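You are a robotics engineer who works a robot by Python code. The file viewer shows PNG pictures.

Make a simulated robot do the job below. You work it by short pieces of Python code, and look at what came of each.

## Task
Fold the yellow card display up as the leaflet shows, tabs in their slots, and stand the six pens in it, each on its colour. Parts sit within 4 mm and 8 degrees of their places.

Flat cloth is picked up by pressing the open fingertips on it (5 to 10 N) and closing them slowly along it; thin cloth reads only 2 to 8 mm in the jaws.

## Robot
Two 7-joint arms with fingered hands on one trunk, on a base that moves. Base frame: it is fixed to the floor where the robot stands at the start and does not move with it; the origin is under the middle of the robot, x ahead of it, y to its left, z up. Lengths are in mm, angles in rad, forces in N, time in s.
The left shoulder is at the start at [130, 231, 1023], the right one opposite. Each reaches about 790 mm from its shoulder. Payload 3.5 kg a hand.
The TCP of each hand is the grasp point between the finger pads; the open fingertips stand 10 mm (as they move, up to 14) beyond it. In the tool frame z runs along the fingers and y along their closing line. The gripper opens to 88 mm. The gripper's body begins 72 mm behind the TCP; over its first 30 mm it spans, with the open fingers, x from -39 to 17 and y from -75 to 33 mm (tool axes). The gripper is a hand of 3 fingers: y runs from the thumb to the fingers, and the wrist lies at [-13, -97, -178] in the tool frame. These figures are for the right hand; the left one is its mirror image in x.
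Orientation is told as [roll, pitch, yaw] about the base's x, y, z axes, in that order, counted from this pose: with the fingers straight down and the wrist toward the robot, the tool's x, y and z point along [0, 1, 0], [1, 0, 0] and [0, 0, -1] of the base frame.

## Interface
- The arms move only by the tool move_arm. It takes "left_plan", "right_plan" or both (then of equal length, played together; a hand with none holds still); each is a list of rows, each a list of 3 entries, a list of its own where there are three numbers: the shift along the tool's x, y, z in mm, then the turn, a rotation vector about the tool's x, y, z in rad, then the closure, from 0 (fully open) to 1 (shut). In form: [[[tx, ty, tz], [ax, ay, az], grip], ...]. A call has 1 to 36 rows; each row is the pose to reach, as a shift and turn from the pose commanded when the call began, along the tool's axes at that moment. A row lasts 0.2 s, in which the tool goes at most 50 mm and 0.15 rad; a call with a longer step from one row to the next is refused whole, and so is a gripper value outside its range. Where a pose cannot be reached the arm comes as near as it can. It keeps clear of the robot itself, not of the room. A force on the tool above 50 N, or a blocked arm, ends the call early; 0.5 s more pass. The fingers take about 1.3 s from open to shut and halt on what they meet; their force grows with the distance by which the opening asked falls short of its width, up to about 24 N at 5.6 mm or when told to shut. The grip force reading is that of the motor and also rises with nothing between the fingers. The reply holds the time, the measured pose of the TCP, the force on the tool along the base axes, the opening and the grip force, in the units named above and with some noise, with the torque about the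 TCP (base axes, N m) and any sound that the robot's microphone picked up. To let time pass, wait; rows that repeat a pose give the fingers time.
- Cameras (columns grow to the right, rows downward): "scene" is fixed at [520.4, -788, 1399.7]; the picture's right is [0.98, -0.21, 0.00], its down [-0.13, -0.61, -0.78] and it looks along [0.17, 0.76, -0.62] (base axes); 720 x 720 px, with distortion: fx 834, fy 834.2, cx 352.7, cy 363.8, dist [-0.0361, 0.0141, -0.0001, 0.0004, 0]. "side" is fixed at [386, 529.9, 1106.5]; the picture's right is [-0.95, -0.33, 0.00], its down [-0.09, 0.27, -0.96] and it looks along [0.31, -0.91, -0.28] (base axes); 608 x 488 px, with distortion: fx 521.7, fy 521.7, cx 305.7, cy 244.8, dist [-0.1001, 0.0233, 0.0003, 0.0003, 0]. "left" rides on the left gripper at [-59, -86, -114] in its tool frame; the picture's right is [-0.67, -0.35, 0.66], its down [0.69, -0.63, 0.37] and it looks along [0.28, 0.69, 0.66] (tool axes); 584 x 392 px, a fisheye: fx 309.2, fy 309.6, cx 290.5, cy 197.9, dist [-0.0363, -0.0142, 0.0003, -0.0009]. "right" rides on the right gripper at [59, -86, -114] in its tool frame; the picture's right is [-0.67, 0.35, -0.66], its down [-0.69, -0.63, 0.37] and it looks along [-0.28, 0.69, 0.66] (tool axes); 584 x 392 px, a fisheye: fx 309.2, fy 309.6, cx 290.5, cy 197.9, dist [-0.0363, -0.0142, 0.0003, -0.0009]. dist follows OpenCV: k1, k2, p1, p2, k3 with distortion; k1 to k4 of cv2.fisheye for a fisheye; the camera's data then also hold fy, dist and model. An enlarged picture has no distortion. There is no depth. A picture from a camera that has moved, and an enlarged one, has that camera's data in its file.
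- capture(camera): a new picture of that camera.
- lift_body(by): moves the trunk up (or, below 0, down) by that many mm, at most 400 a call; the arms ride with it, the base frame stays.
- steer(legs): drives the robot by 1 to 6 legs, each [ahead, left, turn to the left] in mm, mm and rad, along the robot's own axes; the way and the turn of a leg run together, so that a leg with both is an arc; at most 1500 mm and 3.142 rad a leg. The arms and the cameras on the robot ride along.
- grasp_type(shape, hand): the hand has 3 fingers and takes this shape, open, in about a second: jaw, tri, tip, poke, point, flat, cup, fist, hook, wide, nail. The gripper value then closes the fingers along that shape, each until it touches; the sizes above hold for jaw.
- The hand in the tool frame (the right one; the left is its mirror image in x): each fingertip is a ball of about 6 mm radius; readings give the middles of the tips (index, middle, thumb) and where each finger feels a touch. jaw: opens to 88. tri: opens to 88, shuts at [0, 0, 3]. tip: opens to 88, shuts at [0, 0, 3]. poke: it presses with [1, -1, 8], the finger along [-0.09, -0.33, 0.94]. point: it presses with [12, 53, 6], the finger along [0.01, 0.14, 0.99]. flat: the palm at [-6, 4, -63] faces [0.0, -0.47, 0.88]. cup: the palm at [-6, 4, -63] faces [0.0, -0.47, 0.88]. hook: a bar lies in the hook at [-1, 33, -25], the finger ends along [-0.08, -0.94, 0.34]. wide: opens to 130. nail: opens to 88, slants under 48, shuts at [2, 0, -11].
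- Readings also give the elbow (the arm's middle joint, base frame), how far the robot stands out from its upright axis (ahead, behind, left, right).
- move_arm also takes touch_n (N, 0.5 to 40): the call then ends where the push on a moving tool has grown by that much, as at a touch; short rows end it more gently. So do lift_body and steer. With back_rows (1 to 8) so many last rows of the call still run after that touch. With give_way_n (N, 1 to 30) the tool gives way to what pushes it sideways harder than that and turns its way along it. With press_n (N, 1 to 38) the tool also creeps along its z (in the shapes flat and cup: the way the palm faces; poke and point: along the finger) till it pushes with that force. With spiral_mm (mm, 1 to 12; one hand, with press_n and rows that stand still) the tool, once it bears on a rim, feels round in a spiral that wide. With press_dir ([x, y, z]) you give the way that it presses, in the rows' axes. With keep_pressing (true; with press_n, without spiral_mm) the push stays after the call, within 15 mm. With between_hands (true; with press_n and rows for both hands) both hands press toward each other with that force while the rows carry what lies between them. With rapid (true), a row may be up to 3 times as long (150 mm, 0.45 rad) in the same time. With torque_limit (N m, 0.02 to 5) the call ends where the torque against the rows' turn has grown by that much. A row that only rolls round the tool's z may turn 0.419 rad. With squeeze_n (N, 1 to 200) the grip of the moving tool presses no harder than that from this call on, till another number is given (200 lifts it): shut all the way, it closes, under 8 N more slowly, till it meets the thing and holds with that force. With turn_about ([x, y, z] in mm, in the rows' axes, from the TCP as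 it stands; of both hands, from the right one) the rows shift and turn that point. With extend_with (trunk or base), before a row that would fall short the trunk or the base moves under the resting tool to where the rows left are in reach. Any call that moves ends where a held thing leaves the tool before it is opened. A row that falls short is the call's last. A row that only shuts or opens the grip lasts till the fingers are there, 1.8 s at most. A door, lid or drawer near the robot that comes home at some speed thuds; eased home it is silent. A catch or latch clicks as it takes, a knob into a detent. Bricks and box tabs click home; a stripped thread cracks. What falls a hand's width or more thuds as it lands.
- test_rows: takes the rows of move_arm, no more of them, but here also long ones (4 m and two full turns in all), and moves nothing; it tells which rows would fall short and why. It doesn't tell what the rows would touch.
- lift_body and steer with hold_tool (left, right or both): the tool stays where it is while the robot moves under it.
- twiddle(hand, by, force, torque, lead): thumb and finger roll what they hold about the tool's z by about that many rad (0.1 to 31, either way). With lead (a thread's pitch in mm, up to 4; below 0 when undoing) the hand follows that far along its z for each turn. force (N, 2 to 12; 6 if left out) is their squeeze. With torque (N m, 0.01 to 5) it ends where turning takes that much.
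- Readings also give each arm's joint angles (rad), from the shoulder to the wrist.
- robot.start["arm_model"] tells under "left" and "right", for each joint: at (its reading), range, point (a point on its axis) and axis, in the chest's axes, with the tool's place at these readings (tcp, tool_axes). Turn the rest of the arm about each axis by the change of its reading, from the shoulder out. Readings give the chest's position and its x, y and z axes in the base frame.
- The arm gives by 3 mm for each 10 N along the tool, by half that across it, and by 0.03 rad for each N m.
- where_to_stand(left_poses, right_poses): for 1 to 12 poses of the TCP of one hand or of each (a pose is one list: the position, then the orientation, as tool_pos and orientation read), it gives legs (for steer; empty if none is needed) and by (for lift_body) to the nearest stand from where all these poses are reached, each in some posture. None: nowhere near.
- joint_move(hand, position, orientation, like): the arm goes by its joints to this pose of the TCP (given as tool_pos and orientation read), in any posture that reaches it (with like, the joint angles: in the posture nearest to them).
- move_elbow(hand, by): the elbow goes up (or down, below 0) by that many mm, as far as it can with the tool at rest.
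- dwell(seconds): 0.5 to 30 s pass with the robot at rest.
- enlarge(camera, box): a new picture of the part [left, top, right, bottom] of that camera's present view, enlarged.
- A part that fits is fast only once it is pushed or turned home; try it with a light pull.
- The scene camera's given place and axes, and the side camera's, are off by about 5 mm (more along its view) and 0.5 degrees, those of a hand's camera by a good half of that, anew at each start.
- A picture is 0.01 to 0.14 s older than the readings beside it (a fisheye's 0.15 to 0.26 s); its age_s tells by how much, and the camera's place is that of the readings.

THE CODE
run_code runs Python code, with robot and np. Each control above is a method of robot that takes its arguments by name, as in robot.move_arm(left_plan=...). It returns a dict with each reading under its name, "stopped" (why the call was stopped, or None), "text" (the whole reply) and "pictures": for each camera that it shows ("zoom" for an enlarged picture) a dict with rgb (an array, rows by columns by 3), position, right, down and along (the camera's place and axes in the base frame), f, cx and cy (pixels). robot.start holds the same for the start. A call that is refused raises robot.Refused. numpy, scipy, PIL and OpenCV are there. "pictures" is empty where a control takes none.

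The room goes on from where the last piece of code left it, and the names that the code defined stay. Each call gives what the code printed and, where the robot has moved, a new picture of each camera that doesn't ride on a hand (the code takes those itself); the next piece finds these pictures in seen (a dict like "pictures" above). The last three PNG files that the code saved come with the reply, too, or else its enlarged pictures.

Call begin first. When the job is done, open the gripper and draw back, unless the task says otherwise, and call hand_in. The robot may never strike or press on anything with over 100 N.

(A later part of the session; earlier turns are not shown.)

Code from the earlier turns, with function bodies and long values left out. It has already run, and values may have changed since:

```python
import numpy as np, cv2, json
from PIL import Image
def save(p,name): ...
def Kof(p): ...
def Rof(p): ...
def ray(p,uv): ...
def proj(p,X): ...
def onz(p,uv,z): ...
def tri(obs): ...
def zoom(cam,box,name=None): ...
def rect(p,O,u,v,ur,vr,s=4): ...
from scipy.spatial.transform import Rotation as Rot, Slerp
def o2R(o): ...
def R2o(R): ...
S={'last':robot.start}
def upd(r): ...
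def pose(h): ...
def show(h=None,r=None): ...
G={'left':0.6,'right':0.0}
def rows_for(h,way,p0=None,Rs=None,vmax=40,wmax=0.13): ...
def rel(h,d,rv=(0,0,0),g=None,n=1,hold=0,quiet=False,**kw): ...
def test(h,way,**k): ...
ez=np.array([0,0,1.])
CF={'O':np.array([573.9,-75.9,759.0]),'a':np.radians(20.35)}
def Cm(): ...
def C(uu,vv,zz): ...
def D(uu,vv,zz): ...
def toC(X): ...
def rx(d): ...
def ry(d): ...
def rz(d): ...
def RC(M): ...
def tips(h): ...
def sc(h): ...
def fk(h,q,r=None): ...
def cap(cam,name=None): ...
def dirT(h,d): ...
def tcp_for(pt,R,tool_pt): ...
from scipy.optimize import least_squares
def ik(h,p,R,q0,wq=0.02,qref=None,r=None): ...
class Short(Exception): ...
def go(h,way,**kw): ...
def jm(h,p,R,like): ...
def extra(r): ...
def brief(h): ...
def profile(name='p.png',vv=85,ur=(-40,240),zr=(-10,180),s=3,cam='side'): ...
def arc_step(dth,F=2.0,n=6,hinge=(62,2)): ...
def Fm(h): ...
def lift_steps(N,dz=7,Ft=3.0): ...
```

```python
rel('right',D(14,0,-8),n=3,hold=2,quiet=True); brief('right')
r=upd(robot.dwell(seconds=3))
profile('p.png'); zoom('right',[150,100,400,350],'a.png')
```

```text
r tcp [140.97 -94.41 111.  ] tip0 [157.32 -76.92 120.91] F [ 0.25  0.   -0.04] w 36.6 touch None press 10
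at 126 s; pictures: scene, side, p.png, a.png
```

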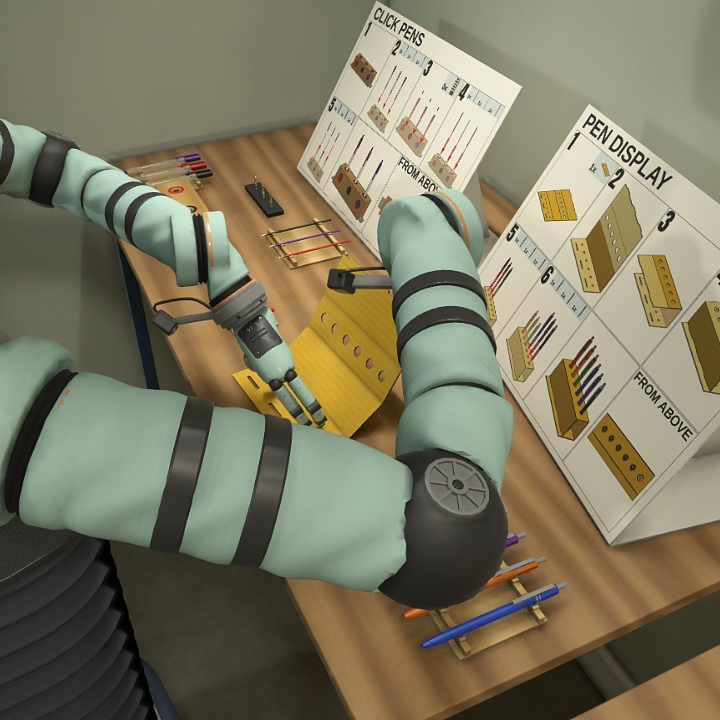

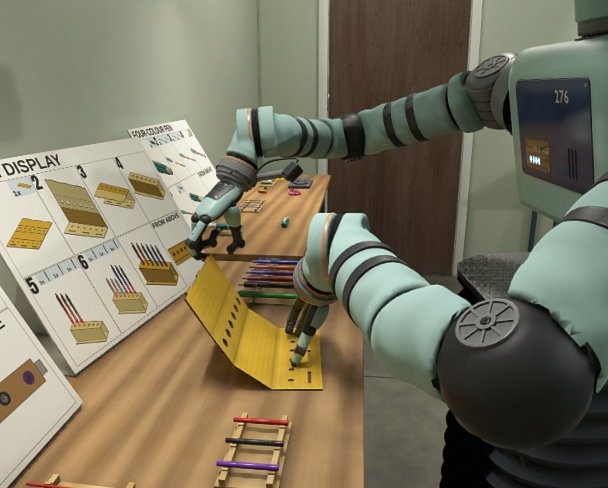

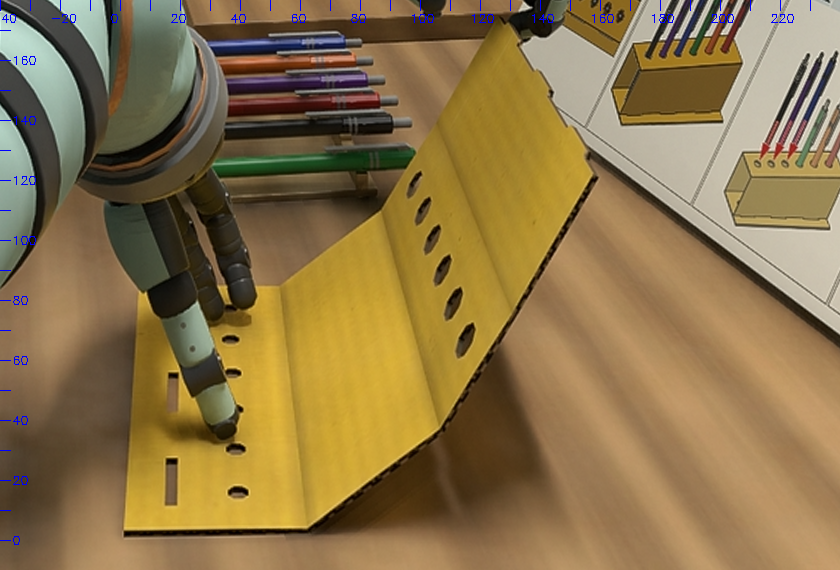

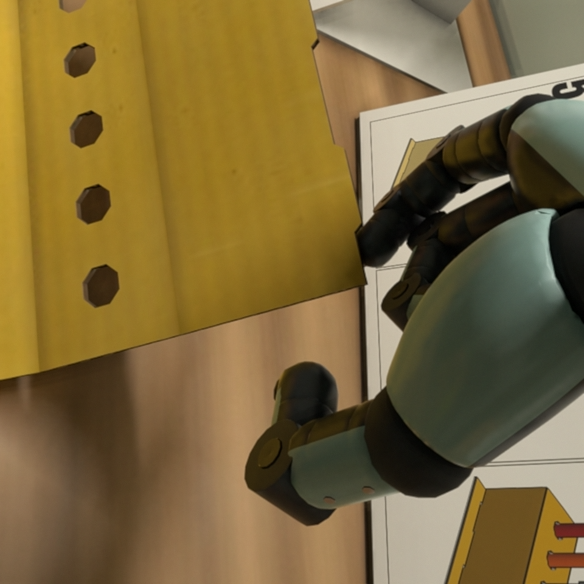

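```python
rel('right',D(14,0,-14),n=3,hold=2,quiet=True); brief('right')
profile('p.png')
r=upd(robot.dwell(seconds=5))
profile('q.png'); zoom('right',[150,100,400,350],'a.png')
```

```text
r tcp [156.07 -95.96  95.6 ] tip0 [172.43 -78.47 105.51] F [-0.33 -0.22 -0.07] w 36.6 touch None press 10
at 133 s; pictures: scene, side, p.png, q.png, a.png
```

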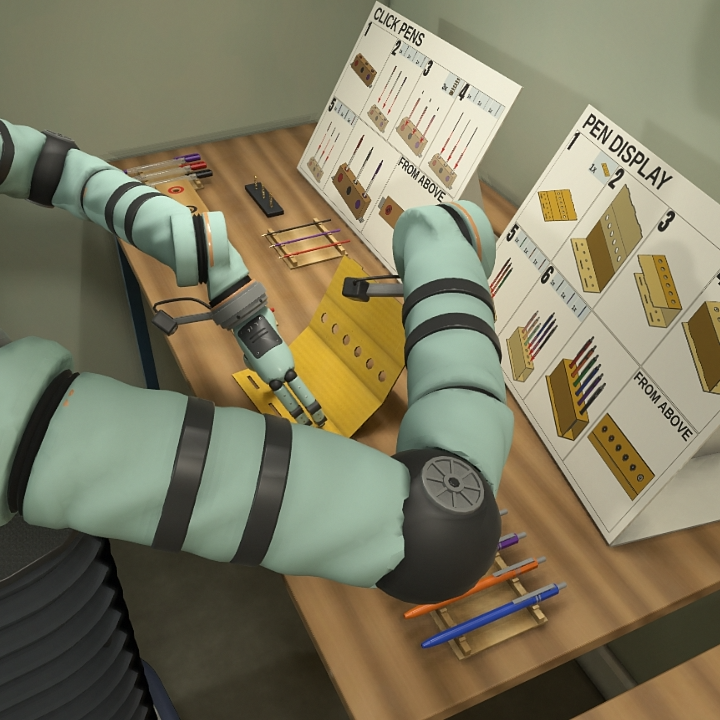

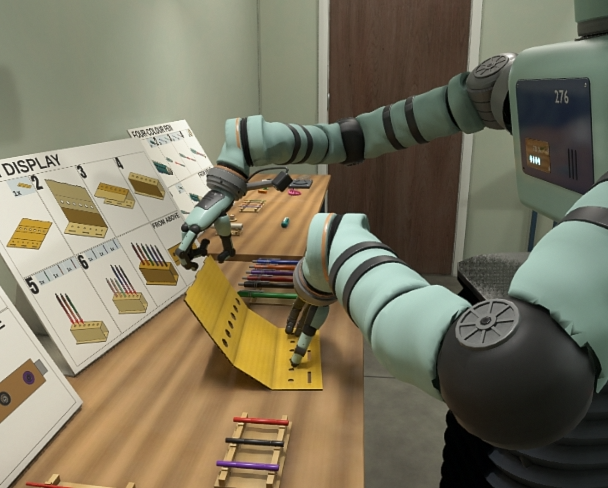

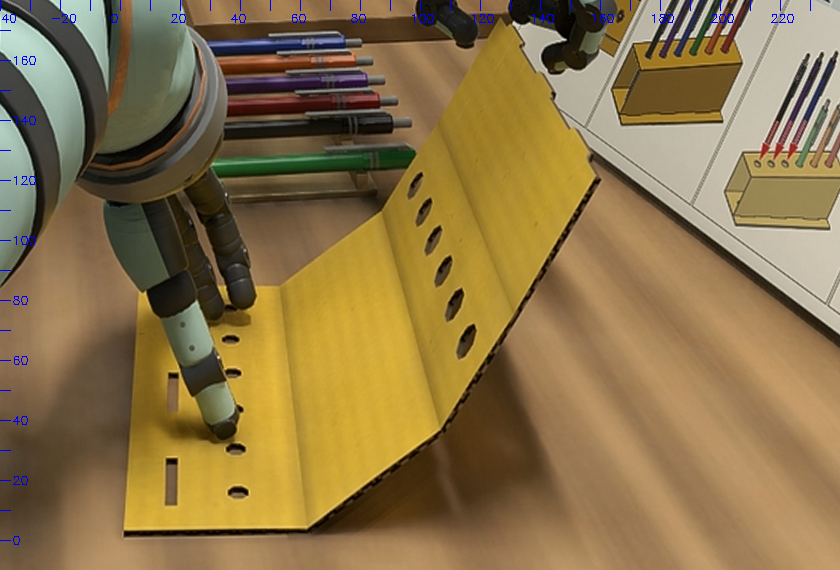

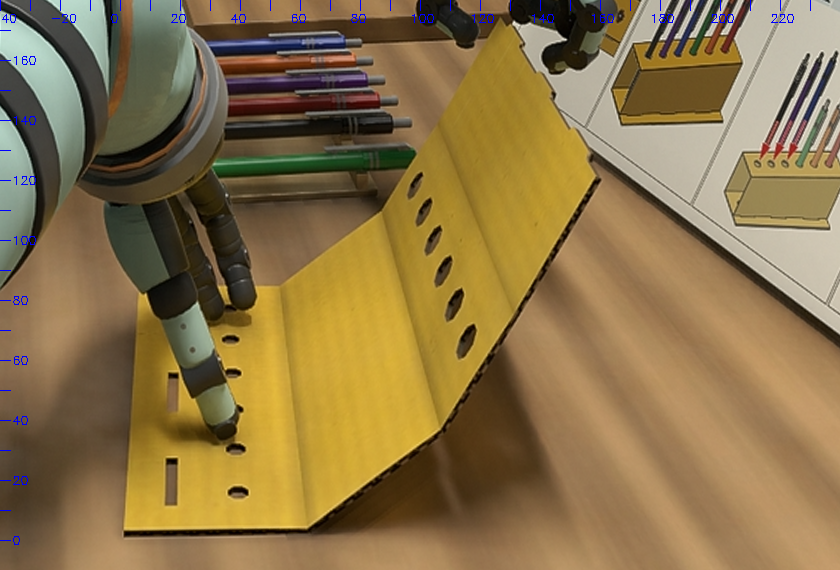

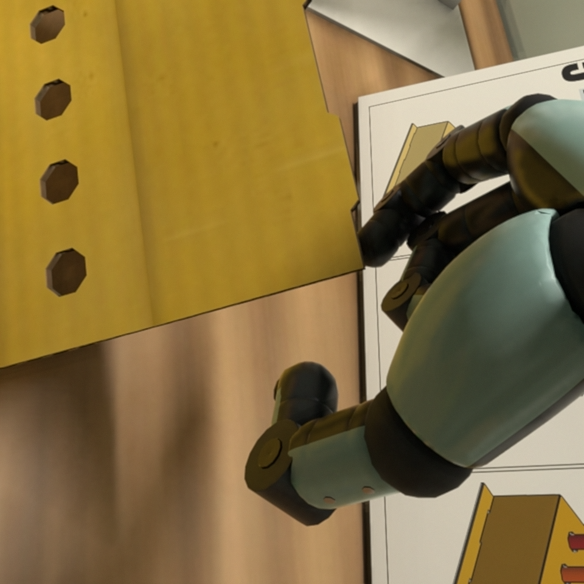

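```python
rel('right',D(5,-60,20),n=3,quiet=True)
rel('right',D(-40,-40,10),n=3,quiet=True); sc('right')
r=upd(robot.grasp_type(shape='poke',hand='right')); G['right']=0; print(r['right_fingertips'],r['right_grip_width'])
LEN=[62,56,46,54.5]
def chain(ph,off=(0,0)):
    pts=[np.array([off[0],1.25+off[1]]),np.array([62+off[0],1.25+off[1]])]; a=0
    for L,f in zip(LEN[1:],ph):
        a+=np.radians(f); pts.append(pts[-1]+L*np.array([np.cos(a),np.sin(a)]))
    return np.array(pts)
def unit(a): a=np.array(a,float); return a/np.linalg.norm(a)
def Rzy(z,y):
    z=unit(z); y=unit(np.array(y,float)-np.dot(y,z)*z); return Cm()@np.c_[np.cross(y,z),y,z]
def spheres(h,p,R,ft=None,q=None):
    m=np.array([1 if h=='right' else -1,1,1]); ft=np.array(S['last'][h+'_fingertips'] if ft is None else ft,float); L=[]
    def seg(nm,a,ra,b,rb,n=5):
        for t in np.linspace(0,1,n): L.append((nm,np.array(a)*(1-t)+np.array(b)*t,ra*(1-t)+rb*t))
    for nm,mc,t in [('index',np.array([8,28,-73])*m,ft[0]),('middle',np.array([-10,28,-73])*m,ft[1])]:
        if np.linalg.norm(t-mc)<60: k=np.array([mc[0],27,-28]); seg(nm,mc,9,k,8); seg(nm,k,8,t,7,4)
        else: seg(nm,mc,9,mc*.2+t*.8,8,6); L.append((nm+'tip',t,6.2))
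    tb=np.array([0,-32,-85.]); seg('thumb',tb,15,(tb+ft[2])/2,10,4); seg('thumb',(tb+ft[2])/2,9,tb*.2+ft[2]*.8,8,3); L.append(('thumbtip',ft[2],6.2))
    seg('palm',np.array([-2,15,-82])*m,18,np.array([-10,-40,-118])*m,28,4)
    L+= [('flange',np.array([-12,-64,-134])*m,45),('wrist',np.array([-13,-97,-178])*m,60),('camera',np.array([62,-94,-122])*m,25)]
    out=[(n,toC(p+R@c),r_) for n,c,r_ in L]
    if q is not None:
        pts=fk(h,q)[2]
        for t in np.linspace(0,1,6): out.append(('forearm',toC(pts[5]*(1-t)+pts[3]*t),52+16*t))
    return out
TE0=toC([490,20,759]); TEn=np.array([np.cos(np.radians(12.6)),np.sin(np.radians(12.6)),0])@Cm()
LF0=toC([858,90,759]); LFn=unit(np.array([-0.999*0.88,-0.045*0.88,0.47]))@Cm()
def dbox(c,lo,hi): return np.linalg.norm(np.maximum(0,np.maximum(np.array(lo)-c,c-np.array(hi))))
def clear(h,p,R,ph=None,ft=None,q=None,off=(-3,0),skip=(),voff=0,pens=True,top=4):
    res={}
    def put(k,d): res[k]=min(res.get(k,1e9),d)
    ch=chain(ph,off) if ph is not None else None
    for n,c,r_ in spheres(h,p,R,ft,q):
        put(n+'/table',np.hypot(max(0,-(c-TE0)@TEn),max(0,c[2]))-r_)
        put(n+'/leaflet',(c-LF0)@LFn-r_)
        if pens: put(n+'/pens',dbox(c,(-35,-370,0),(150,-160,32))-r_)
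        put(n+'/kit',dbox(c,(30,150,0),(120,280,24))-r_); put(n+'/block',dbox(c,(30,300,0),(140,500,55))-r_)
        if ch is not None and n not in skip:
            for i in range(4):
                a,b=ch[i],ch[i+1]; c2=c[[0,2]]; t=np.clip((c2-a)@(b-a)/((b-a)@(b-a)),0,1)
                put(n+'/p%d'%i,np.hypot(np.linalg.norm(c2-a-t*(b-a)),max(0,abs(c[1]-voff)-85))-r_-1.25)
    return [(k,round(float(d),0)) for k,d in sorted(res.items(),key=lambda x:x[1])[:top]]
zoom('side',[150,130,330,290],'a.png')
```

```text
right tcp [ 119.29 -195.7   126.7 ] tips [[135.6, -178.2, 136.7], [122.0, -203.7, 165.8], [100.7, -211.6, 137.8]] F [0.22 0.02 0.3 ] q [0.984, 1.175, -0.761, 1.904, 1.635, -1.178, 0.422] elb [-147.52 -471.64  291.1 ]
[[0.5, 4.2, 3.6], [-8.1, -3.0, -34.9], [9.2, 1.0, -32.2]] 0.2
at 136 s; pictures: scene, side, a.png
```

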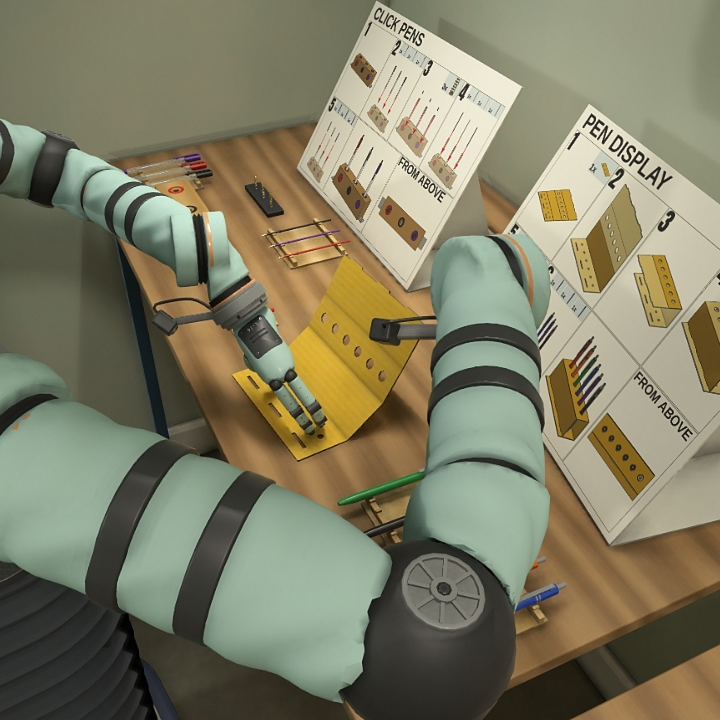

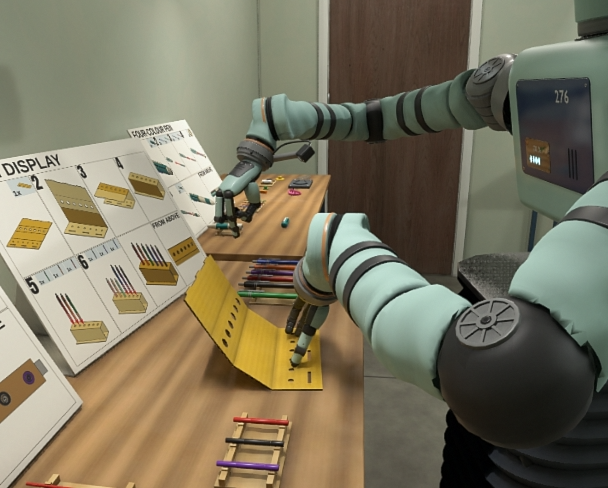

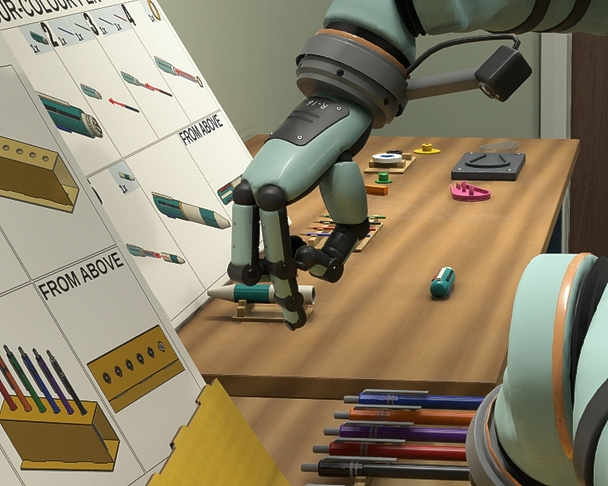

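```python
sc0=robot.start['pictures']['scene']; sd0=robot.start['pictures']['side']
BL,e1=tri([(sc0,(456,305)),(sd0,(75,376))]); BR,e2=tri([(sc0,(611,544)),(sd0,(214,271))]); print(BL,e1,BR,e2)
# top left: on the scene ray, square to the bottom edge
o,d=ray(sc0,(589,105)); ex=unit(BR-BL); t=((BL-o)@ex)/(d@ex); TL=o+d*t; print(TL)
ey=unit(TL-BL); nrm=np.cross(ex,ey); print(ex,ey,nrm,np.linalg.norm(BR-BL),np.linalg.norm(TL-BL))
LF0=toC(BL); LFn=nrm@Cm()
LEAF=(BL,ex,ey)
VIEWS=[]
def grab(cam,tag,pts=None):
    """enlarged view of the leaflet, with the tool pose"""
    base=cap(cam) if cam in('left','right') else robot.start['pictures'][cam]
    g=np.array([BL+ex*a+ey*b for a in np.linspace(0,430,6) for b in np.linspace(0,290,5)]) if pts is None else pts
    uv=proj(base,g); h_,w_=base['rgb'].shape[:2]
    ok=(uv[:,0]>0)&(uv[:,0]<w_)&(uv[:,1]>0)&(uv[:,1]<h_)&(((g-base['position'])@base['along'])>0)
    if ok.sum()<4: print('not seen'); return
    uv=uv[ok]; box=[uv[:,0].min(),uv[:,1].min(),uv[:,0].max(),uv[:,1].max()]
    p=zoom(cam,box); VIEWS.append(dict(cam=cam,tag=tag,p=p,base=base)); return p
poses=[(C(60,-200,230),RC(ry(-20)@rz(0))),(C(80,-150,260),RC(ry(-25)@rz(-25))),(C(60,-260,200),RC(ry(-35)@rx(15)@rz(15))),(C(40,-230,170),RC(ry(-55)@rz(0))),(C(80,-280,150),RC(rz(30)@ry(-45)))]
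q=np.array(S['last']['right_joint angles'])
for p_,R_ in poses:
    q,e,ea,pts=ik('right',p_,R_,q); print(q,round(e,1),clear('right',p_,R_,(36,21,0),q=q))
```

```text
[852.22  83.22 762.57] [1.8, 1.8] [ 875.99 -334.41  761.84] [0.0, 0.0]
[1000.68   91.2  1025.15]
[ 0.06 -1.   -0.  ] [0.49 0.03 0.87] [-0.87 -0.05  0.49] 418.2991356929513 301.7488303664855
[ 0.69  0.49 -0.09  2.46  1.29 -2.54  1.56] 3.2 [('forearm/table', 69.0), ('forearm/pens', 88.0), ('indextip/p3', 177.0), ('index/p3', 184.0)]
[ 0.81  0.09 -0.25  2.37  0.77 -2.81  1.84] 0.0 [('forearm/table', 58.0), ('forearm/pens', 64.0), ('forearm/p0', 153.0), ('indextip/p3', 164.0)]
[ 0.39 -0.    0.59  2.42  1.33 -1.84  0.16] 0.1 [('forearm/table', 97.0), ('forearm/pens', 135.0), ('indextip/pens', 162.0), ('index/pens', 175.0)]
[-0.15 -0.17  0.07  2.46  0.5  -0.61 -0.26] 3.1 [('camera/pens', 128.0), ('flange/pens', 132.0), ('indextip/pens', 133.0), ('forearm/table', 140.0)]
[ 0.06  0.53  0.29  2.14  1.5  -0.89 -0.32] 0.0 [('indextip/pens', 112.0), ('forearm/table', 117.0), ('camera/pens', 121.0), ('wrist/pens', 122.0)]
at 136 s; pictures: none, as the robot has not moved
```

```python
poses=[(C(120,-220,170),RC(rz(20))),(C(140,-200,240),RC(rz(-5)@ry(-10))),(C(150,-230,230),RC(rx(20)@rz(35))),(C(140,-220,150),RC(rx(35)@rz(20)@ry(-15))),(C(110,-230,130),RC(rx(10)@rz(55)@ry(-15)))]
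q=np.array(S['last']['right_joint angles'])
for p_,R_ in poses:
    q,e,ea,pts=ik('right',p_,R_,q); cl=clear('right',p_,R_,(36,21,0),q=q); print(q,round(e,1),cl)
    if e<2 and cl[0][1]>45:
        go('right',[(p_,R_,0)],vmax=25,wmax=0.1,hold=2,quiet=True); sc('right'); grab('right','r%d'%len(VIEWS))
grab('scene','scene'); grab('side','side')
ims=[rect(V['p'],BL,ex,ey,(0,420),(0,300),s=1) for V in VIEWS]
while len(ims)%3: ims.append(ims[0]*0)
Image.fromarray(np.vstack([np.hstack(ims[i:i+3]) for i in range(0,len(ims),3)])).save('a.png')
```

```text
[ 1.05  1.26 -0.76  2.03  1.49 -1.36  1.05] 0.0 [('indextip/pens', 128.0), ('indextip/p3', 138.0), ('index/p3', 139.0), ('index/pens', 142.0)]
right tcp [ 122.03 -218.79  168.3 ] tips [[121.9, -217.1, 165.5], [121.9, -227.9, 206.8], [117.4, -215.1, 202.2]] F [-0.14 -0.18  0.  ] q [1.068, 1.272, -0.78, 2.04, 1.477, -1.353, 1.084] elb [-152.99 -480.06  325.2 ]
[ 1.27  1.18 -0.83  2.11  1.4  -1.8   1.8 ] 0.0 [('indextip/p3', 158.0), ('index/p3', 167.0), ('thumbtip/p3', 184.0), ('middle/leaflet', 186.0)]
right tcp [ 140.17 -198.64  240.5 ] tips [[141.2, -197.1, 237.8], [130.1, -206.4, 278.0], [131.9, -192.9, 273.4]] F [-0.35 -0.23  0.01] q [1.311, 1.194, -0.862, 2.124, 1.414, -1.799, 1.82] elb [-113.25 -451.71  351.1 ]
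[ 0.81  0.96 -0.12  1.73  1.89 -1.54  0.49] 0.0 [('middle/leaflet', 160.0), ('forearm/table', 167.0), ('indextip/leaflet', 172.0), ('indextip/p3', 173.0)]
right tcp [ 148.99 -230.93  230.9 ] tips [[148.4, -228.5, 228.8], [151.3, -252.6, 263.9], [143.6, -240.5, 263.5]] F [-0.08 -0.3  -0.36] q [0.929, 1.276, -0.497, 1.766, 2.004, -1.108, 0.358] elb [-168.69 -491.62  311.6 ]
[ 0.39  0.61  0.09  1.91  1.44 -1.13  0.5 ] 0.0 [('forearm/table', 92.0), ('forearm/pens', 105.0), ('indextip/pens', 111.0), ('index/pens', 123.0)]
right tcp [ 139.67 -221.28  148.9 ] tips [[140.2, -218.2, 147.8], [130.6, -252.3, 171.7], [127.0, -239.0, 175.5]] F [ 0.1  -0.26  0.05] q [0.468, 1.155, -0.374, 1.932, 1.389, -0.485, 0.63] elb [-238.11 -499.05  233.6 ]
[ 0.48  0.71  0.07  1.79  1.88 -1.48 -0.17] 0.0 [('indextip/pens', 90.0), ('forearm/table', 102.0), ('index/pens', 104.0), ('forearm/pens', 114.0)]
right tcp [ 110.24 -229.88  130.8 ] tips [[109.6, -227.6, 128.6], [109.8, -251.5, 163.9], [99.3, -242.0, 161.1]] F [ 0.17 -0.13  0.16] q [0.539, 1.161, -0.354, 1.819, 2.07, -0.897, -0.386] elb [-223.48 -494.12  238.7 ]
at 146 s; pictures: scene, side, a.png
```

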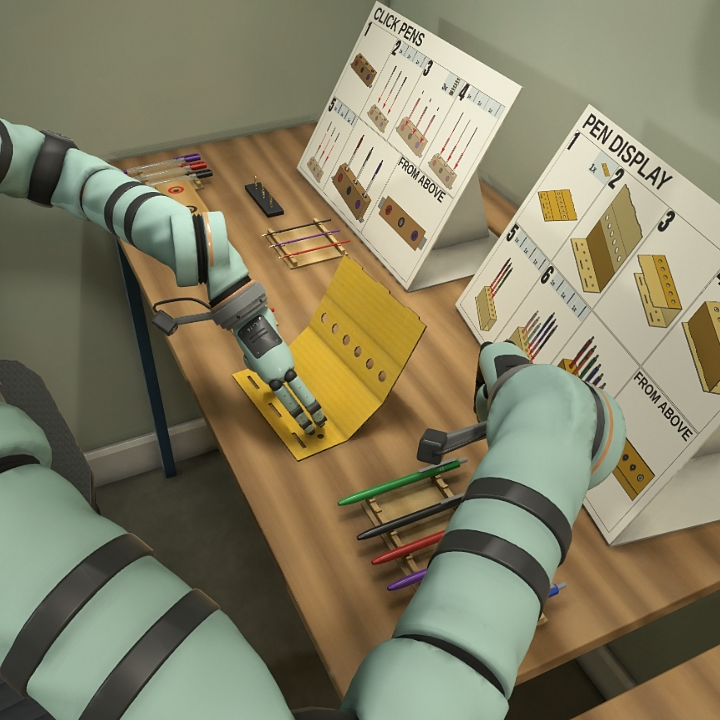

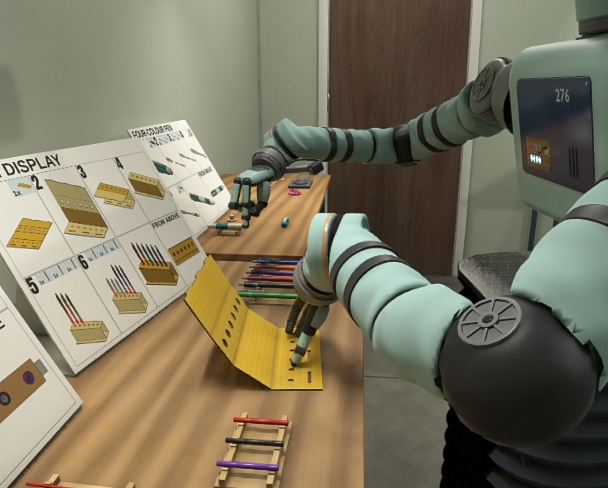

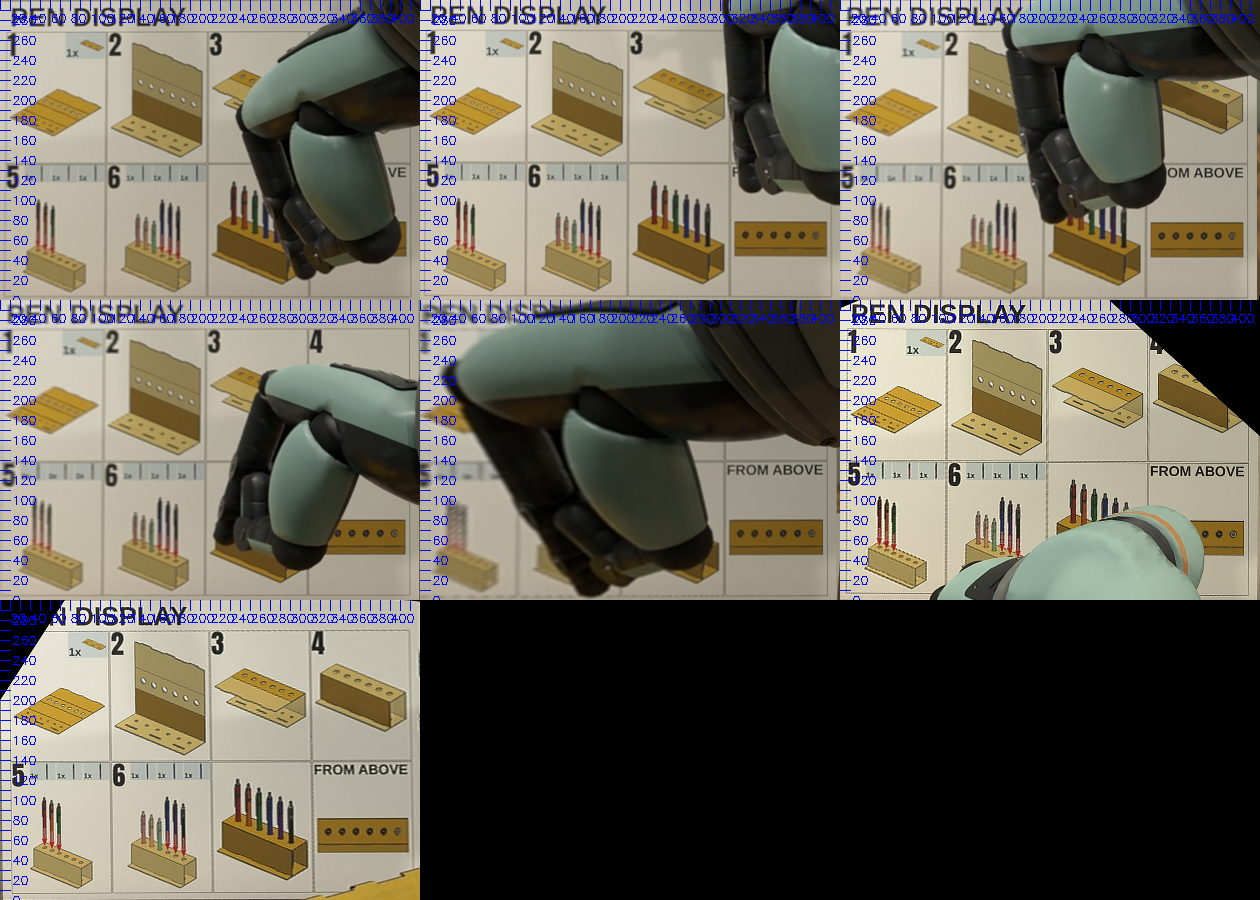

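```python
def rect0(p,O,u,v,ur,vr,s=2):
    a=np.arange(ur[0],ur[1],1/s); b=np.arange(vr[0],vr[1],1/s)
    A,B=np.meshgrid(a,b); X=O+A.reshape(-1,1)*u+B.reshape(-1,1)*v
    uv=proj(p,X).reshape(A.shape+(2,)).astype(np.float32)
    im=cv2.remap(p['rgb'],uv[...,0],uv[...,1],cv2.INTER_CUBIC)
    return cv2.GaussianBlur(cv2.cvtColor(im,cv2.COLOR_RGB2GRAY),(0,0),1.5).astype(np.float32)
refV=VIEWS[6]; ref=rect0(refV['p'],BL,ex,ey,(0,420),(0,300))
cor=cv2.goodFeaturesToTrack(ref,220,0.02,24).reshape(-1,2).astype(int); W=22; SR=22
cor=np.array([c for c in cor if W+SR<c[0]<840-W-SR and W+SR<c[1]<600-W-SR and ref[c[1]-W:c[1]+W,c[0]-W:c[0]+W].min()>5])
def match(V):
    im=rect0(V['p'],BL,ex,ey,(0,420),(0,300)); out={}
    for k,(x,y) in enumerate(cor):
        m=cv2.matchTemplate(im[y-W-SR:y+W+SR+1,x-W-SR:x+W+SR+1],ref[y-W:y+W+1,x-W:x+W+1],cv2.TM_CCOEFF_NORMED)
        j,i=np.unravel_index(m.argmax(),m.shape)
        if m.max()>0.88 and 0<i<2*SR and 0<j<2*SR:
            dx=(m[j,i-1]-m[j,i+1])/(2*(m[j,i-1]-2*m[j,i]+m[j,i+1])); dy=(m[j-1,i]-m[j+1,i])/(2*(m[j-1,i]-2*m[j,i]+m[j+1,i]))
            out[k]=ray(V['p'],proj(V['p'],BL+ex*(x+i+dx-SR)/2+ey*(y+j+dy-SR)/2)[0])[1]
    V['m']=out; return len(out)
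print(len(cor),[match(V) for V in VIEWS])
CAMS=['scene','side','left','right']; COR={c:np.zeros(6) for c in CAMS}
def corr(base,c):
    B=Rof(base).T; return B@c[:3], B@Rot.from_rotvec(c[3:]).as_matrix()@B.T
def ba(extra_pts=()):
    nV=len(VIEWS); n=len(cor)
    def un(x): return {c:x[6*i:6*i+6]*[1,1,1,.001,.001,.001] for i,c in enumerate(CAMS)},x[24:27],x[27:27+6*nV].reshape(nV,6)
    def f(x,rep=False):
        cc,pl_,pv=un(x); nn=unit(nrm+ex*pl_[0]*.001+ey*pl_[1]*.001); P0=BL+nrm*pl_[2]; acc=np.full((nV,n,3),np.nan)
        for vi,V in enumerate(VIEWS):
            dt,dR=corr(V['base'],cc[V['cam']]); o=V['p']['position']+dt+pv[vi,:3]; ks=list(V['m'])
            if not ks: continue
            dd=np.array([V['m'][k] for k in ks])@(Rot.from_rotvec(pv[vi,3:]*.001).as_matrix()@dR).T
            acc[vi,ks]=o+dd*(((P0-o)@nn)/(dd@nn))[:,None]
        res=acc-np.nanmean(acc,0); r_=res[~np.isnan(res)]/0.4
        if rep: print('rms',[round(float(np.sqrt(np.nanmean(res[i]**2))),2) for i in range(nV)])
        pri=[x[6*i:6*i+6]/(np.array([4,4,6,8,8,8.])*(1 if i<2 else .6)) for i in range(4)]
        pp=[pv[i]/(np.array([.5,.5,.5,1.5,1.5,1.5]) if V['cam'] in('left','right') else .01) for i,V in enumerate(VIEWS)]
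        ee=[]
        for obs in extra_pts:
            A=np.zeros((3,3));b=np.zeros(3);Rr=[]
            for o_ in obs:
                if o_[0]=='X': M=np.eye(3); o=np.array(o_[1],float)
                else:
                    cam,base,p,uv=o_; dt,dR=corr(base,cc[cam]); o,d=ray(p,uv); o=o+dt; d=dR@d; M=np.eye(3)-np.outer(d,d)
                A+=M;b+=M@o;Rr.append((M,o))
            X=np.linalg.solve(A,b); e_=[M@(X-o) for M,o in Rr]; ee+=[k/0.5 for k in e_]
            if rep: print('  pt',toC(X),[round(float(np.linalg.norm(k)),1) for k in e_])
        return np.concatenate([r_]+pri+pp+ee)
    s=least_squares(f,np.zeros(27+6*nV),loss='soft_l1',x_scale=1.0,diff_step=None); f(s.x,True)
    cc,pl_,pv=un(s.x); cov=np.linalg.inv(s.jac.T@s.jac); sd=np.sqrt(np.diag(cov))
    for i,c in enumerate(CAMS): COR[c]=cc[c]; print(c,s.x[6*i:6*i+6],'+-',sd[6*i:6*i+6])
    print('plane',pl_,sd[24:27])
ba()
```

```text
153 [103, 129, 84, 107, 19, 122, 153]
rms [0.56, 0.66, 0.78, 0.95, 0.72, 0.81, 0.63]
scene [ 5.14 -0.11 24.25 -1.47 -4.34 -1.99] +- [2.81 2.04 8.94 2.31 2.38 2.33]
side [-1.68  2.   18.18  2.17  4.01  6.24] +- [ 2.64  2.29 10.12  2.42  2.56  2.34]
left [ 0.  0.  0. -0. -0. -0.] +- [2.4 2.4 3.6 4.8 4.8 4.8]
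right [-2.09  2.24  3.2   0.92  5.28 -2.76] +- [1.04 1.12 2.31 2.31 2.24 2.41]
plane [-4.5   3.29  8.85] [2.42 2.16 1.91]
at 146 s; pictures: none, as the robot has not moved
```

```python
for V in VIEWS:
    ks=list(V['m']); dd=np.array([V['m'][k] for k in ks]); o=V['p']['position']; X=o+dd*(((BL-o)@nrm)/(dd@nrm))[:,None]
    ab=np.c_[(X-BL)@ex,(X-BL)@ey]; c=cor[ks]/2.
    H,mask=cv2.findHomography(c,ab,cv2.RANSAC,0.8); e=np.linalg.norm(cv2.perspectiveTransform(c.reshape(-1,1,2),H).reshape(-1,2)-ab,axis=1)
    print(V['tag'],len(ks),int(mask.sum()),'med',np.median(e).round(2),'max',e.max().round(1),'mean shift',(ab-c).mean(0),V['p']['f'],V['p']['position']-V['base']['position'])
    V['m']={k:V['m'][k] for k,ee in zip(ks,e) if ee<0.6}
ba()
```

```text
r0 103 98 med 0.13 max 11.7 mean shift [-3.73 -2.12] 310.1 [0. 0. 0.]
r1 129 125 med 0.12 max 11.7 mean shift [-3.21 -1.34] 327.0 [0. 0. 0.]
r2 84 82 med 0.14 max 12.8 mean shift [-7.28 -2.87] 360.1 [0. 0. 0.]
r3 107 97 med 0.16 max 14.2 mean shift [-5.7   0.12] 298.1 [0. 0. 0.]
r4 19 18 med 0.07 max 8.6 mean shift [-7.25 -1.39] 227.5 [0. 0. 0.]
scene 122 115 med 0.11 max 14.1 mean shift [-3.2   0.29] 1353.8 [0. 0. 0.]
side 153 153 med 0.01 max 0.0 mean shift [-0.07 -0.01] 1039.4 [0. 0. 0.]
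rms [0.06, 0.07, 0.05, 0.07, 0.05, 0.08, 0.06]
scene [ 2.94 -0.2   4.68 -2.16 -5.91 -0.17] +- [2.07 1.93 3.75 2.21 2.22 2.13]
side [ 1.21  2.36 -3.4   1.19  5.21  2.85] +- [2.24 2.2  4.07 2.25 2.36 2.27]
left [-0.  0. -0.  0. -0. -0.] +- [2.4 2.4 3.6 4.8 4.8 4.8]
right [-1.99  2.02 -1.32 -0.8   4.37 -2.32] +- [0.94 0.88 1.22 2.22 2.04 2.21]
plane [-4.85  6.3   5.47] [2.27 2.06 1.28]
at 146 s; pictures: none, as the robot has not moved
```

```python
BT={h:pose(h)[1].T@Rof(robot.capture(camera=h)['pictures'][h]).T for h in ['left','right']}
def fixp(p,cam):
    if cam in('left','right'): B=pose(cam)[1]@BT[cam]
    else: B=Rof(robot.start['pictures'][cam]).T
    c=COR[cam]; dR=B@Rot.from_rotvec(c[3:]).as_matrix()@B.T; q=dict(p)
    q['position']=p['position']+B@c[:3]
    for k in('right','down','along'): q[k]=dR@p[k]
    q['raw']=p; q['cam']=cam; q['base']={'right':B[:,0],'down':B[:,1],'along':B[:,2]}
    return q
def zoom(cam,box,name=None):
    p=fixp(robot.enlarge(camera=cam,box=[int(b) for b in box])['pictures']['zoom'],cam)
    if name: save(p,name)
    return p
def cap(cam,name=None):
    p=fixp(robot.capture(camera=cam)['pictures'][cam],cam)
    if name: save(p,name)
    return p
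def look(cam,pts,name=None,pad=8):
    base=cap(cam); uv=proj(base,pts); h_,w_=base['rgb'].shape[:2]
    lo=uv.min(0)-pad; hi=uv.max(0)+pad
    return zoom(cam,[max(0,lo[0]),max(0,lo[1]),min(w_,hi[0]),min(h_,hi[1])],name)
def card_lines(ph,side=0):
    """polylines of the card in card axes; side +1: inner face, -1: outer face"""
    ch=chain(ph); L=[]
    def pt(i,s,vv):
        d=unit(ch[i+1]-ch[i]); n=np.array([-d[1],d[0]]); c=ch[i]+d*s+n*1.25*side; return [c[0],vv,c[1]]
    for i in range(4): L.append([pt(i,0,-85),pt(i,0,85),pt(i,LEN[i],85),pt(i,LEN[i],-85),pt(i,0,-85)])
    an=np.radians(np.arange(0,361,45))
    for vv in (-65,-39,-13,13,39,65):
        L.append([pt(0,39+3.9*np.cos(a),vv+3.9*np.sin(a)) for a in an]); L.append([pt(2,23+6.6*np.cos(a),vv+6.6*np.sin(a)) for a in an])
    for vv in (-58,0,58):
        L.append([pt(0,13.3,vv-14),pt(0,17.7,vv-14),pt(0,17.7,vv+14),pt(0,13.3,vv+14),pt(0,13.3,vv-14)])
        L.append([pt(3,54.5,vv-13.5),pt(3,57,vv-11.5),pt(3,57,vv+11.5),pt(3,54.5,vv+13.5)])
    return [np.array(l) for l in L]
def overlay(p,ph,name,side=1,up=1):
    im=np.ascontiguousarray(p['rgb']).copy()
    if up!=1: im=cv2.resize(im,None,fx=up,fy=up,interpolation=cv2.INTER_CUBIC)
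    if ph is not None:
        for l in card_lines(ph,side):
            uv=(proj(p,np.array([C(*x) for x in l]))+.5)*up-.5; cv2.polylines(im,[np.round(uv*16).astype(np.int32)],False,(0,0,255),1,cv2.LINE_AA,4)
    for h in('left','right'):
        for t in tips(h):
            X=C(*t)
            if (X-p['position'])@p['along']>10:
                uv=(proj(p,X)[0]+.5)*up-.5; rr=6*p['f']*up/((X-p['position'])@p['along'])
                if abs(uv).max()<3000: cv2.circle(im,tuple(int(round(k*16)) for k in uv),int(rr*16),(255,0,0),1,cv2.LINE_AA,4)
    Image.fromarray(im).save(name)
def cardpts(ph): return np.array([C(*x) for l in card_lines(ph)[:4] for x in l])
ph=(36,21,0)
pA=look('scene',cardpts(ph)); pB=look('side',cardpts(ph)); pC=look('right',cardpts(ph))
overlay(pA,ph,'a.png');overlay(pB,ph,'b.png');overlay(pC,ph,'c.png')
```

```text
at 146 s; pictures: a.png, b.png, c.png
```

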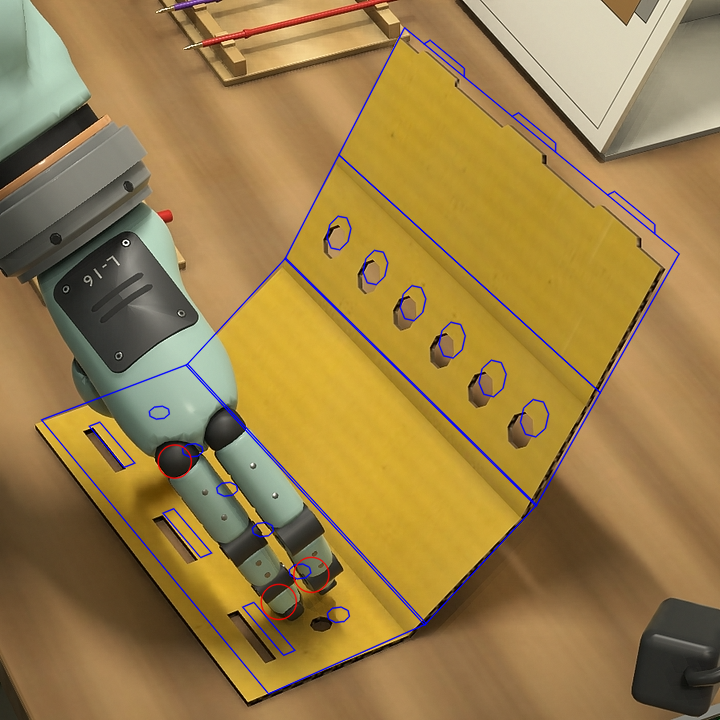

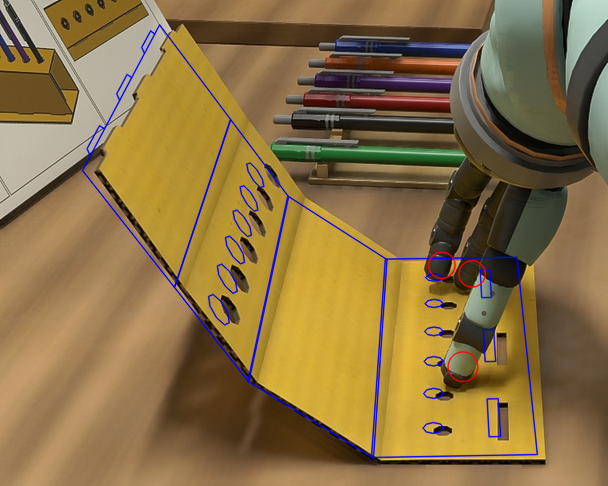

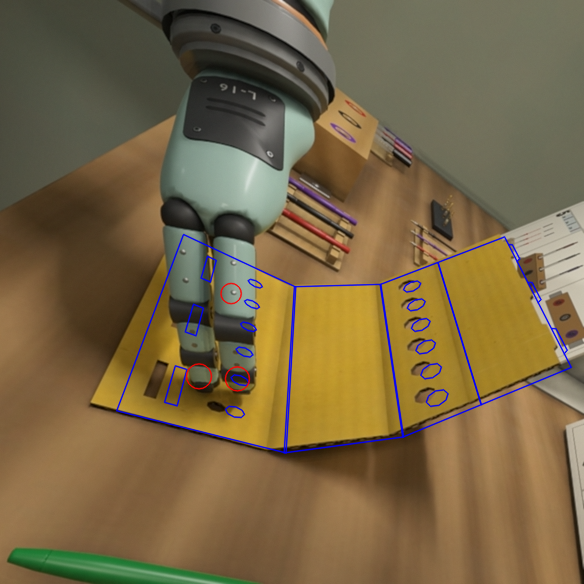

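```python
def cpt(ph,i,s,vv,side=1):
    ch=chain(ph); d=unit(ch[i+1]-ch[i]); n=np.array([-d[1],d[0]]); c=ch[i]+d*s+n*1.25*side; return np.array([c[0],vv,c[1]])
def fitcard(obs,ph0,apply=True,fitz=False,wph=0.02):
    def f(x):
        a=x[2]; M=np.array([[np.cos(a),-np.sin(a),0],[np.sin(a),np.cos(a),0],[0,0,1]]); O_=np.array([x[0],x[1],x[6]]); r_=[]
        for p,spec,uv in obs:
            X=O_+M@cpt(x[3:6],*spec); o,d=ray(p,uv); r_.append((X-o)-d*((X-o)@d))
        return np.r_[np.concatenate(r_),(x[3:6]-ph0)*wph,(x[6]-CF['O'][2])*(0.05 if fitz else 10)]
    s=least_squares(f,np.r_[CF['O'][:2],CF['a'],ph0,CF['O'][2]],loss='soft_l1'); x=s.x
    print('shift',toC([x[0],x[1],x[6]]),'yaw',np.degrees(x[2]).round(2),'ph',x[3:6],'res',np.linalg.norm(s.fun[:-4].reshape(-1,3),axis=1))
    if apply: CF['O']=np.array([x[0],x[1],x[6]]); CF['a']=x[2]
    return x[3:6]
O_init=CF['O'].copy(); a_init=CF['a']
obs=[(pA,(0,0,85),(36,426)),(pA,(0,0,-85),(249,701)),(pA,(3,54.5,-85),(660,266)),(pA,(0,39,-65),(320,624)),(pA,(2,23,65),(333,241)),(pA,(2,23,-65),(521,430)),
(pB,(0,0,85),(545,459)),(pB,(0,39,65),(444,430)),(pB,(2,23,65),(228,309)),(pB,(3,54.5,85),(99,170)),
(pC,(0,0,-85),(91,404)),(pC,(0,39,-65),(216,406)),(pC,(2,23,-65),(426,396))]
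ph=fitcard(obs,np.array([36,21,0.]),fitz=True)
overlay(pA,ph,'a.png');overlay(pB,ph,'b.png');overlay(pC,ph,'c.png'); sc('left')
```

```text
shift [-5.22  1.17 -1.35] yaw 19.02 ph [36.54 18.27  5.77] res [1.85 0.7  0.2  0.13 0.3  0.21 0.41 0.49 0.41 0.94 0.31 1.14 0.65]
left tcp [ 31.43 -13.14  14.35] tips [[28.3, -55.1, 10.4], [41.9, -53.8, 15.3], [31.6, 29.4, 10.4]] F [ 0.23  1.15 11.13] q [0.977, 0.66, -1.122, 1.941, 1.077, -1.03, 0.014] elb [-106.67  361.71  191.55]
at 146 s; pictures: a.png, b.png, c.png
```

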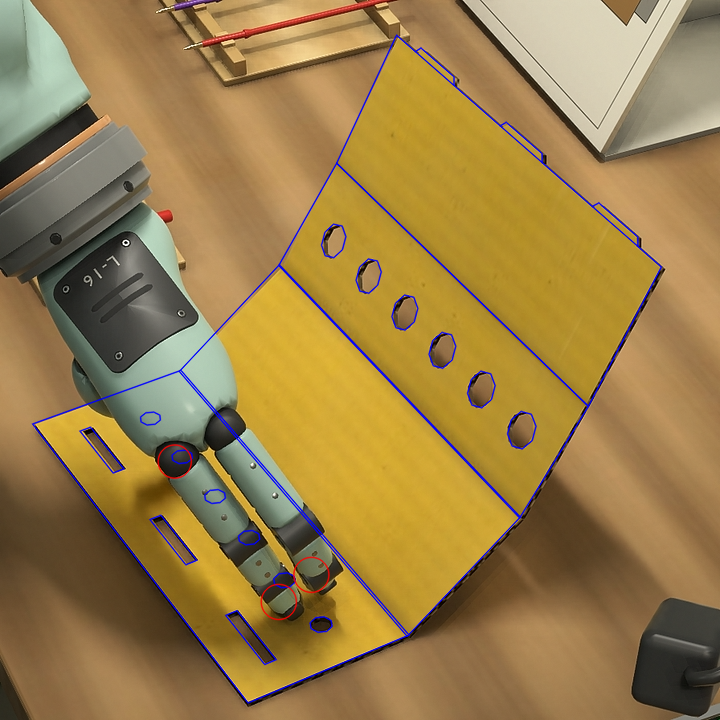

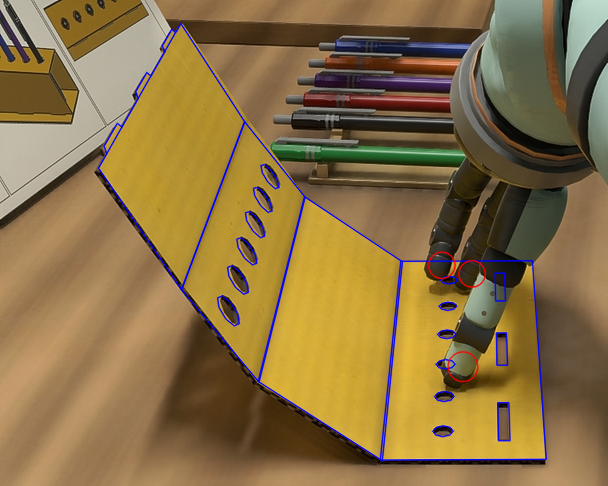

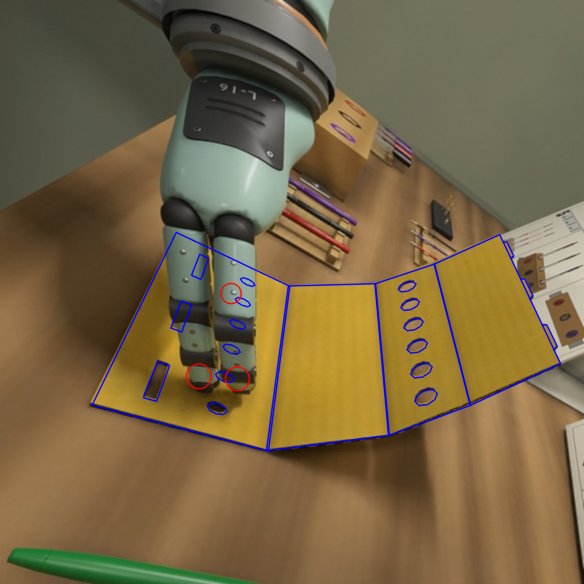

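```python
TE0=toC([485,20,759]); TEn=np.array([np.cos(np.radians(12.6)),np.sin(np.radians(12.6)),0])@Cm(); LF0=toC(BL+nrm*5.5); LFn=nrm@Cm()
_clear=clear
def clear(*a,**k): k.setdefault('off',(0,0)); return _clear(*a,**k)
def behind(ph,i,s,vv,gap=0):   # fingertip centre against the outer face
    return cpt(ph,i,s,vv,side=-(1.25+6+gap)/1.25)
def Rside(pitch,yaw,roll,sgn=1):
    # fingers toward +v (sgn 1), pitched down, yawed toward -u; thumb side up, rolled toward the robot
    z=np.array([-np.sin(np.radians(yaw))*np.cos(np.radians(pitch)),sgn*np.cos(np.radians(yaw))*np.cos(np.radians(pitch)),-np.sin(np.radians(pitch))])
    up=unit(ez-z*(z@ez)); rb=np.cross(up,z)*sgn
    return Rzy(z,-(up*np.cos(np.radians(roll))+rb*np.sin(np.radians(roll))))
RP=Rside(35,10,25); ftp=np.array(S['last']['right_fingertips']); pk=ftp[0]
q=np.array(S['last']['right_joint angles'])
for f1 in [36,50,70,90,110,125]:
    ph_=(f1,21,5); t=behind(ph_,2,11,-73); p_=tcp_for(C(*t),RP,pk); q,e,ea,pts=ik('right',p_,RP,q)
    print(f1,t,q,round(e,1),clear('right',p_,RP,ph_,q=q,skip=('indextip',)))
RL2=RC(ry(-58)@rz(-90)); ql=np.array(S['last']['left_joint angles'])
pl_=tcp_for(C(22,-45,9),RL2,[-5,41,3]); ql,e,ea,pts=ik('left',pl_,RL2,ql); print(ql,e,toC(pts[3]),toC(pts[5]))
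for f1 in [100,110,120,125,130]: print(f1,clear('left',pl_,RL2,(f1,21,5),q=ql,skip=('indextip','thumbtip'),top=7))
```

```text
36 [119.38 -73.    39.44] [ 0.92  0.78 -0.82  1.7   1.54 -1.43  2.43] 0.0 [('index/p2', 1.0), ('thumbtip/p2', 7.0), ('thumbtip/p3', 11.0), ('index/p1', 12.0)]
50 [108.43 -73.    52.19] [ 0.93  0.81 -0.82  1.77  1.55 -1.45  2.49] 0.0 [('index/p2', 2.0), ('thumbtip/p2', 8.0), ('thumbtip/p3', 11.0), ('thumb/p2', 12.0)]
70 [ 88.21 -73.    65.  ] [ 0.92  0.86 -0.82  1.88  1.56 -1.48  2.57] 0.0 [('index/p2', 4.0), ('index/p1', 12.0), ('thumbtip/p2', 13.0), ('thumb/p2', 15.0)]
90 [ 64.83 -73.    70.12] [ 0.89  0.89 -0.83  1.98  1.55 -1.49  2.64] 0.0 [('index/p2', 6.0), ('index/p1', 11.0), ('middle/p2', 18.0), ('thumbtip/p2', 19.0)]
110 [ 41.1  -73.    66.93] [ 0.85  0.91 -0.84  2.07  1.51 -1.49  2.7 ] 0.0 [('index/p2', 6.0), ('index/p1', 9.0), ('middle/p2', 21.0), ('middle/p1', 21.0)]
125 [ 24.81 -73.    59.28] [ 0.82  0.92 -0.84  2.12  1.47 -1.49  2.73] 0.0 [('index/p2', 6.0), ('index/p1', 8.0), ('middle/p2', 21.0), ('middle/p1', 21.0)]
[ 0.61  0.61 -1.13  2.09  0.05 -0.94 -0.02] 0.019049131840602963 [-201.08  369.04  116.69] [-121.89   92.81  120.05]
100 [('indextip/table', 2.0), ('index/p0', 6.0), ('thumbtip/table', 7.0), ('index/table', 8.0), ('middletip/p0', 12.0), ('thumb/p0', 12.0), ('middletip/table', 15.0)]
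110 [('indextip/table', 2.0), ('index/p0', 6.0), ('thumbtip/table', 7.0), ('index/table', 8.0), ('middletip/p0', 12.0), ('thumb/p0', 12.0), ('middletip/table', 15.0)]
120 [('flange/p3', -6.0), ('indextip/table', 2.0), ('palm/p3', 5.0), ('index/p0', 6.0), ('thumbtip/table', 7.0), ('index/table', 8.0), ('middletip/p1', 11.0)]
125 [('flange/p3', -17.0), ('palm/p3', -8.0), ('indextip/table', 2.0), ('index/p0', 6.0), ('thumbtip/table', 7.0), ('middletip/p1', 8.0), ('index/table', 8.0)]
130 [('flange/p3', -24.0), ('palm/p3', -20.0), ('middle/p3', 2.0), ('indextip/table', 2.0), ('thumb/p3', 4.0), ('middletip/p1', 5.0), ('middle/p2', 5.0)]
at 146 s; pictures: none, as the robot has not moved
```

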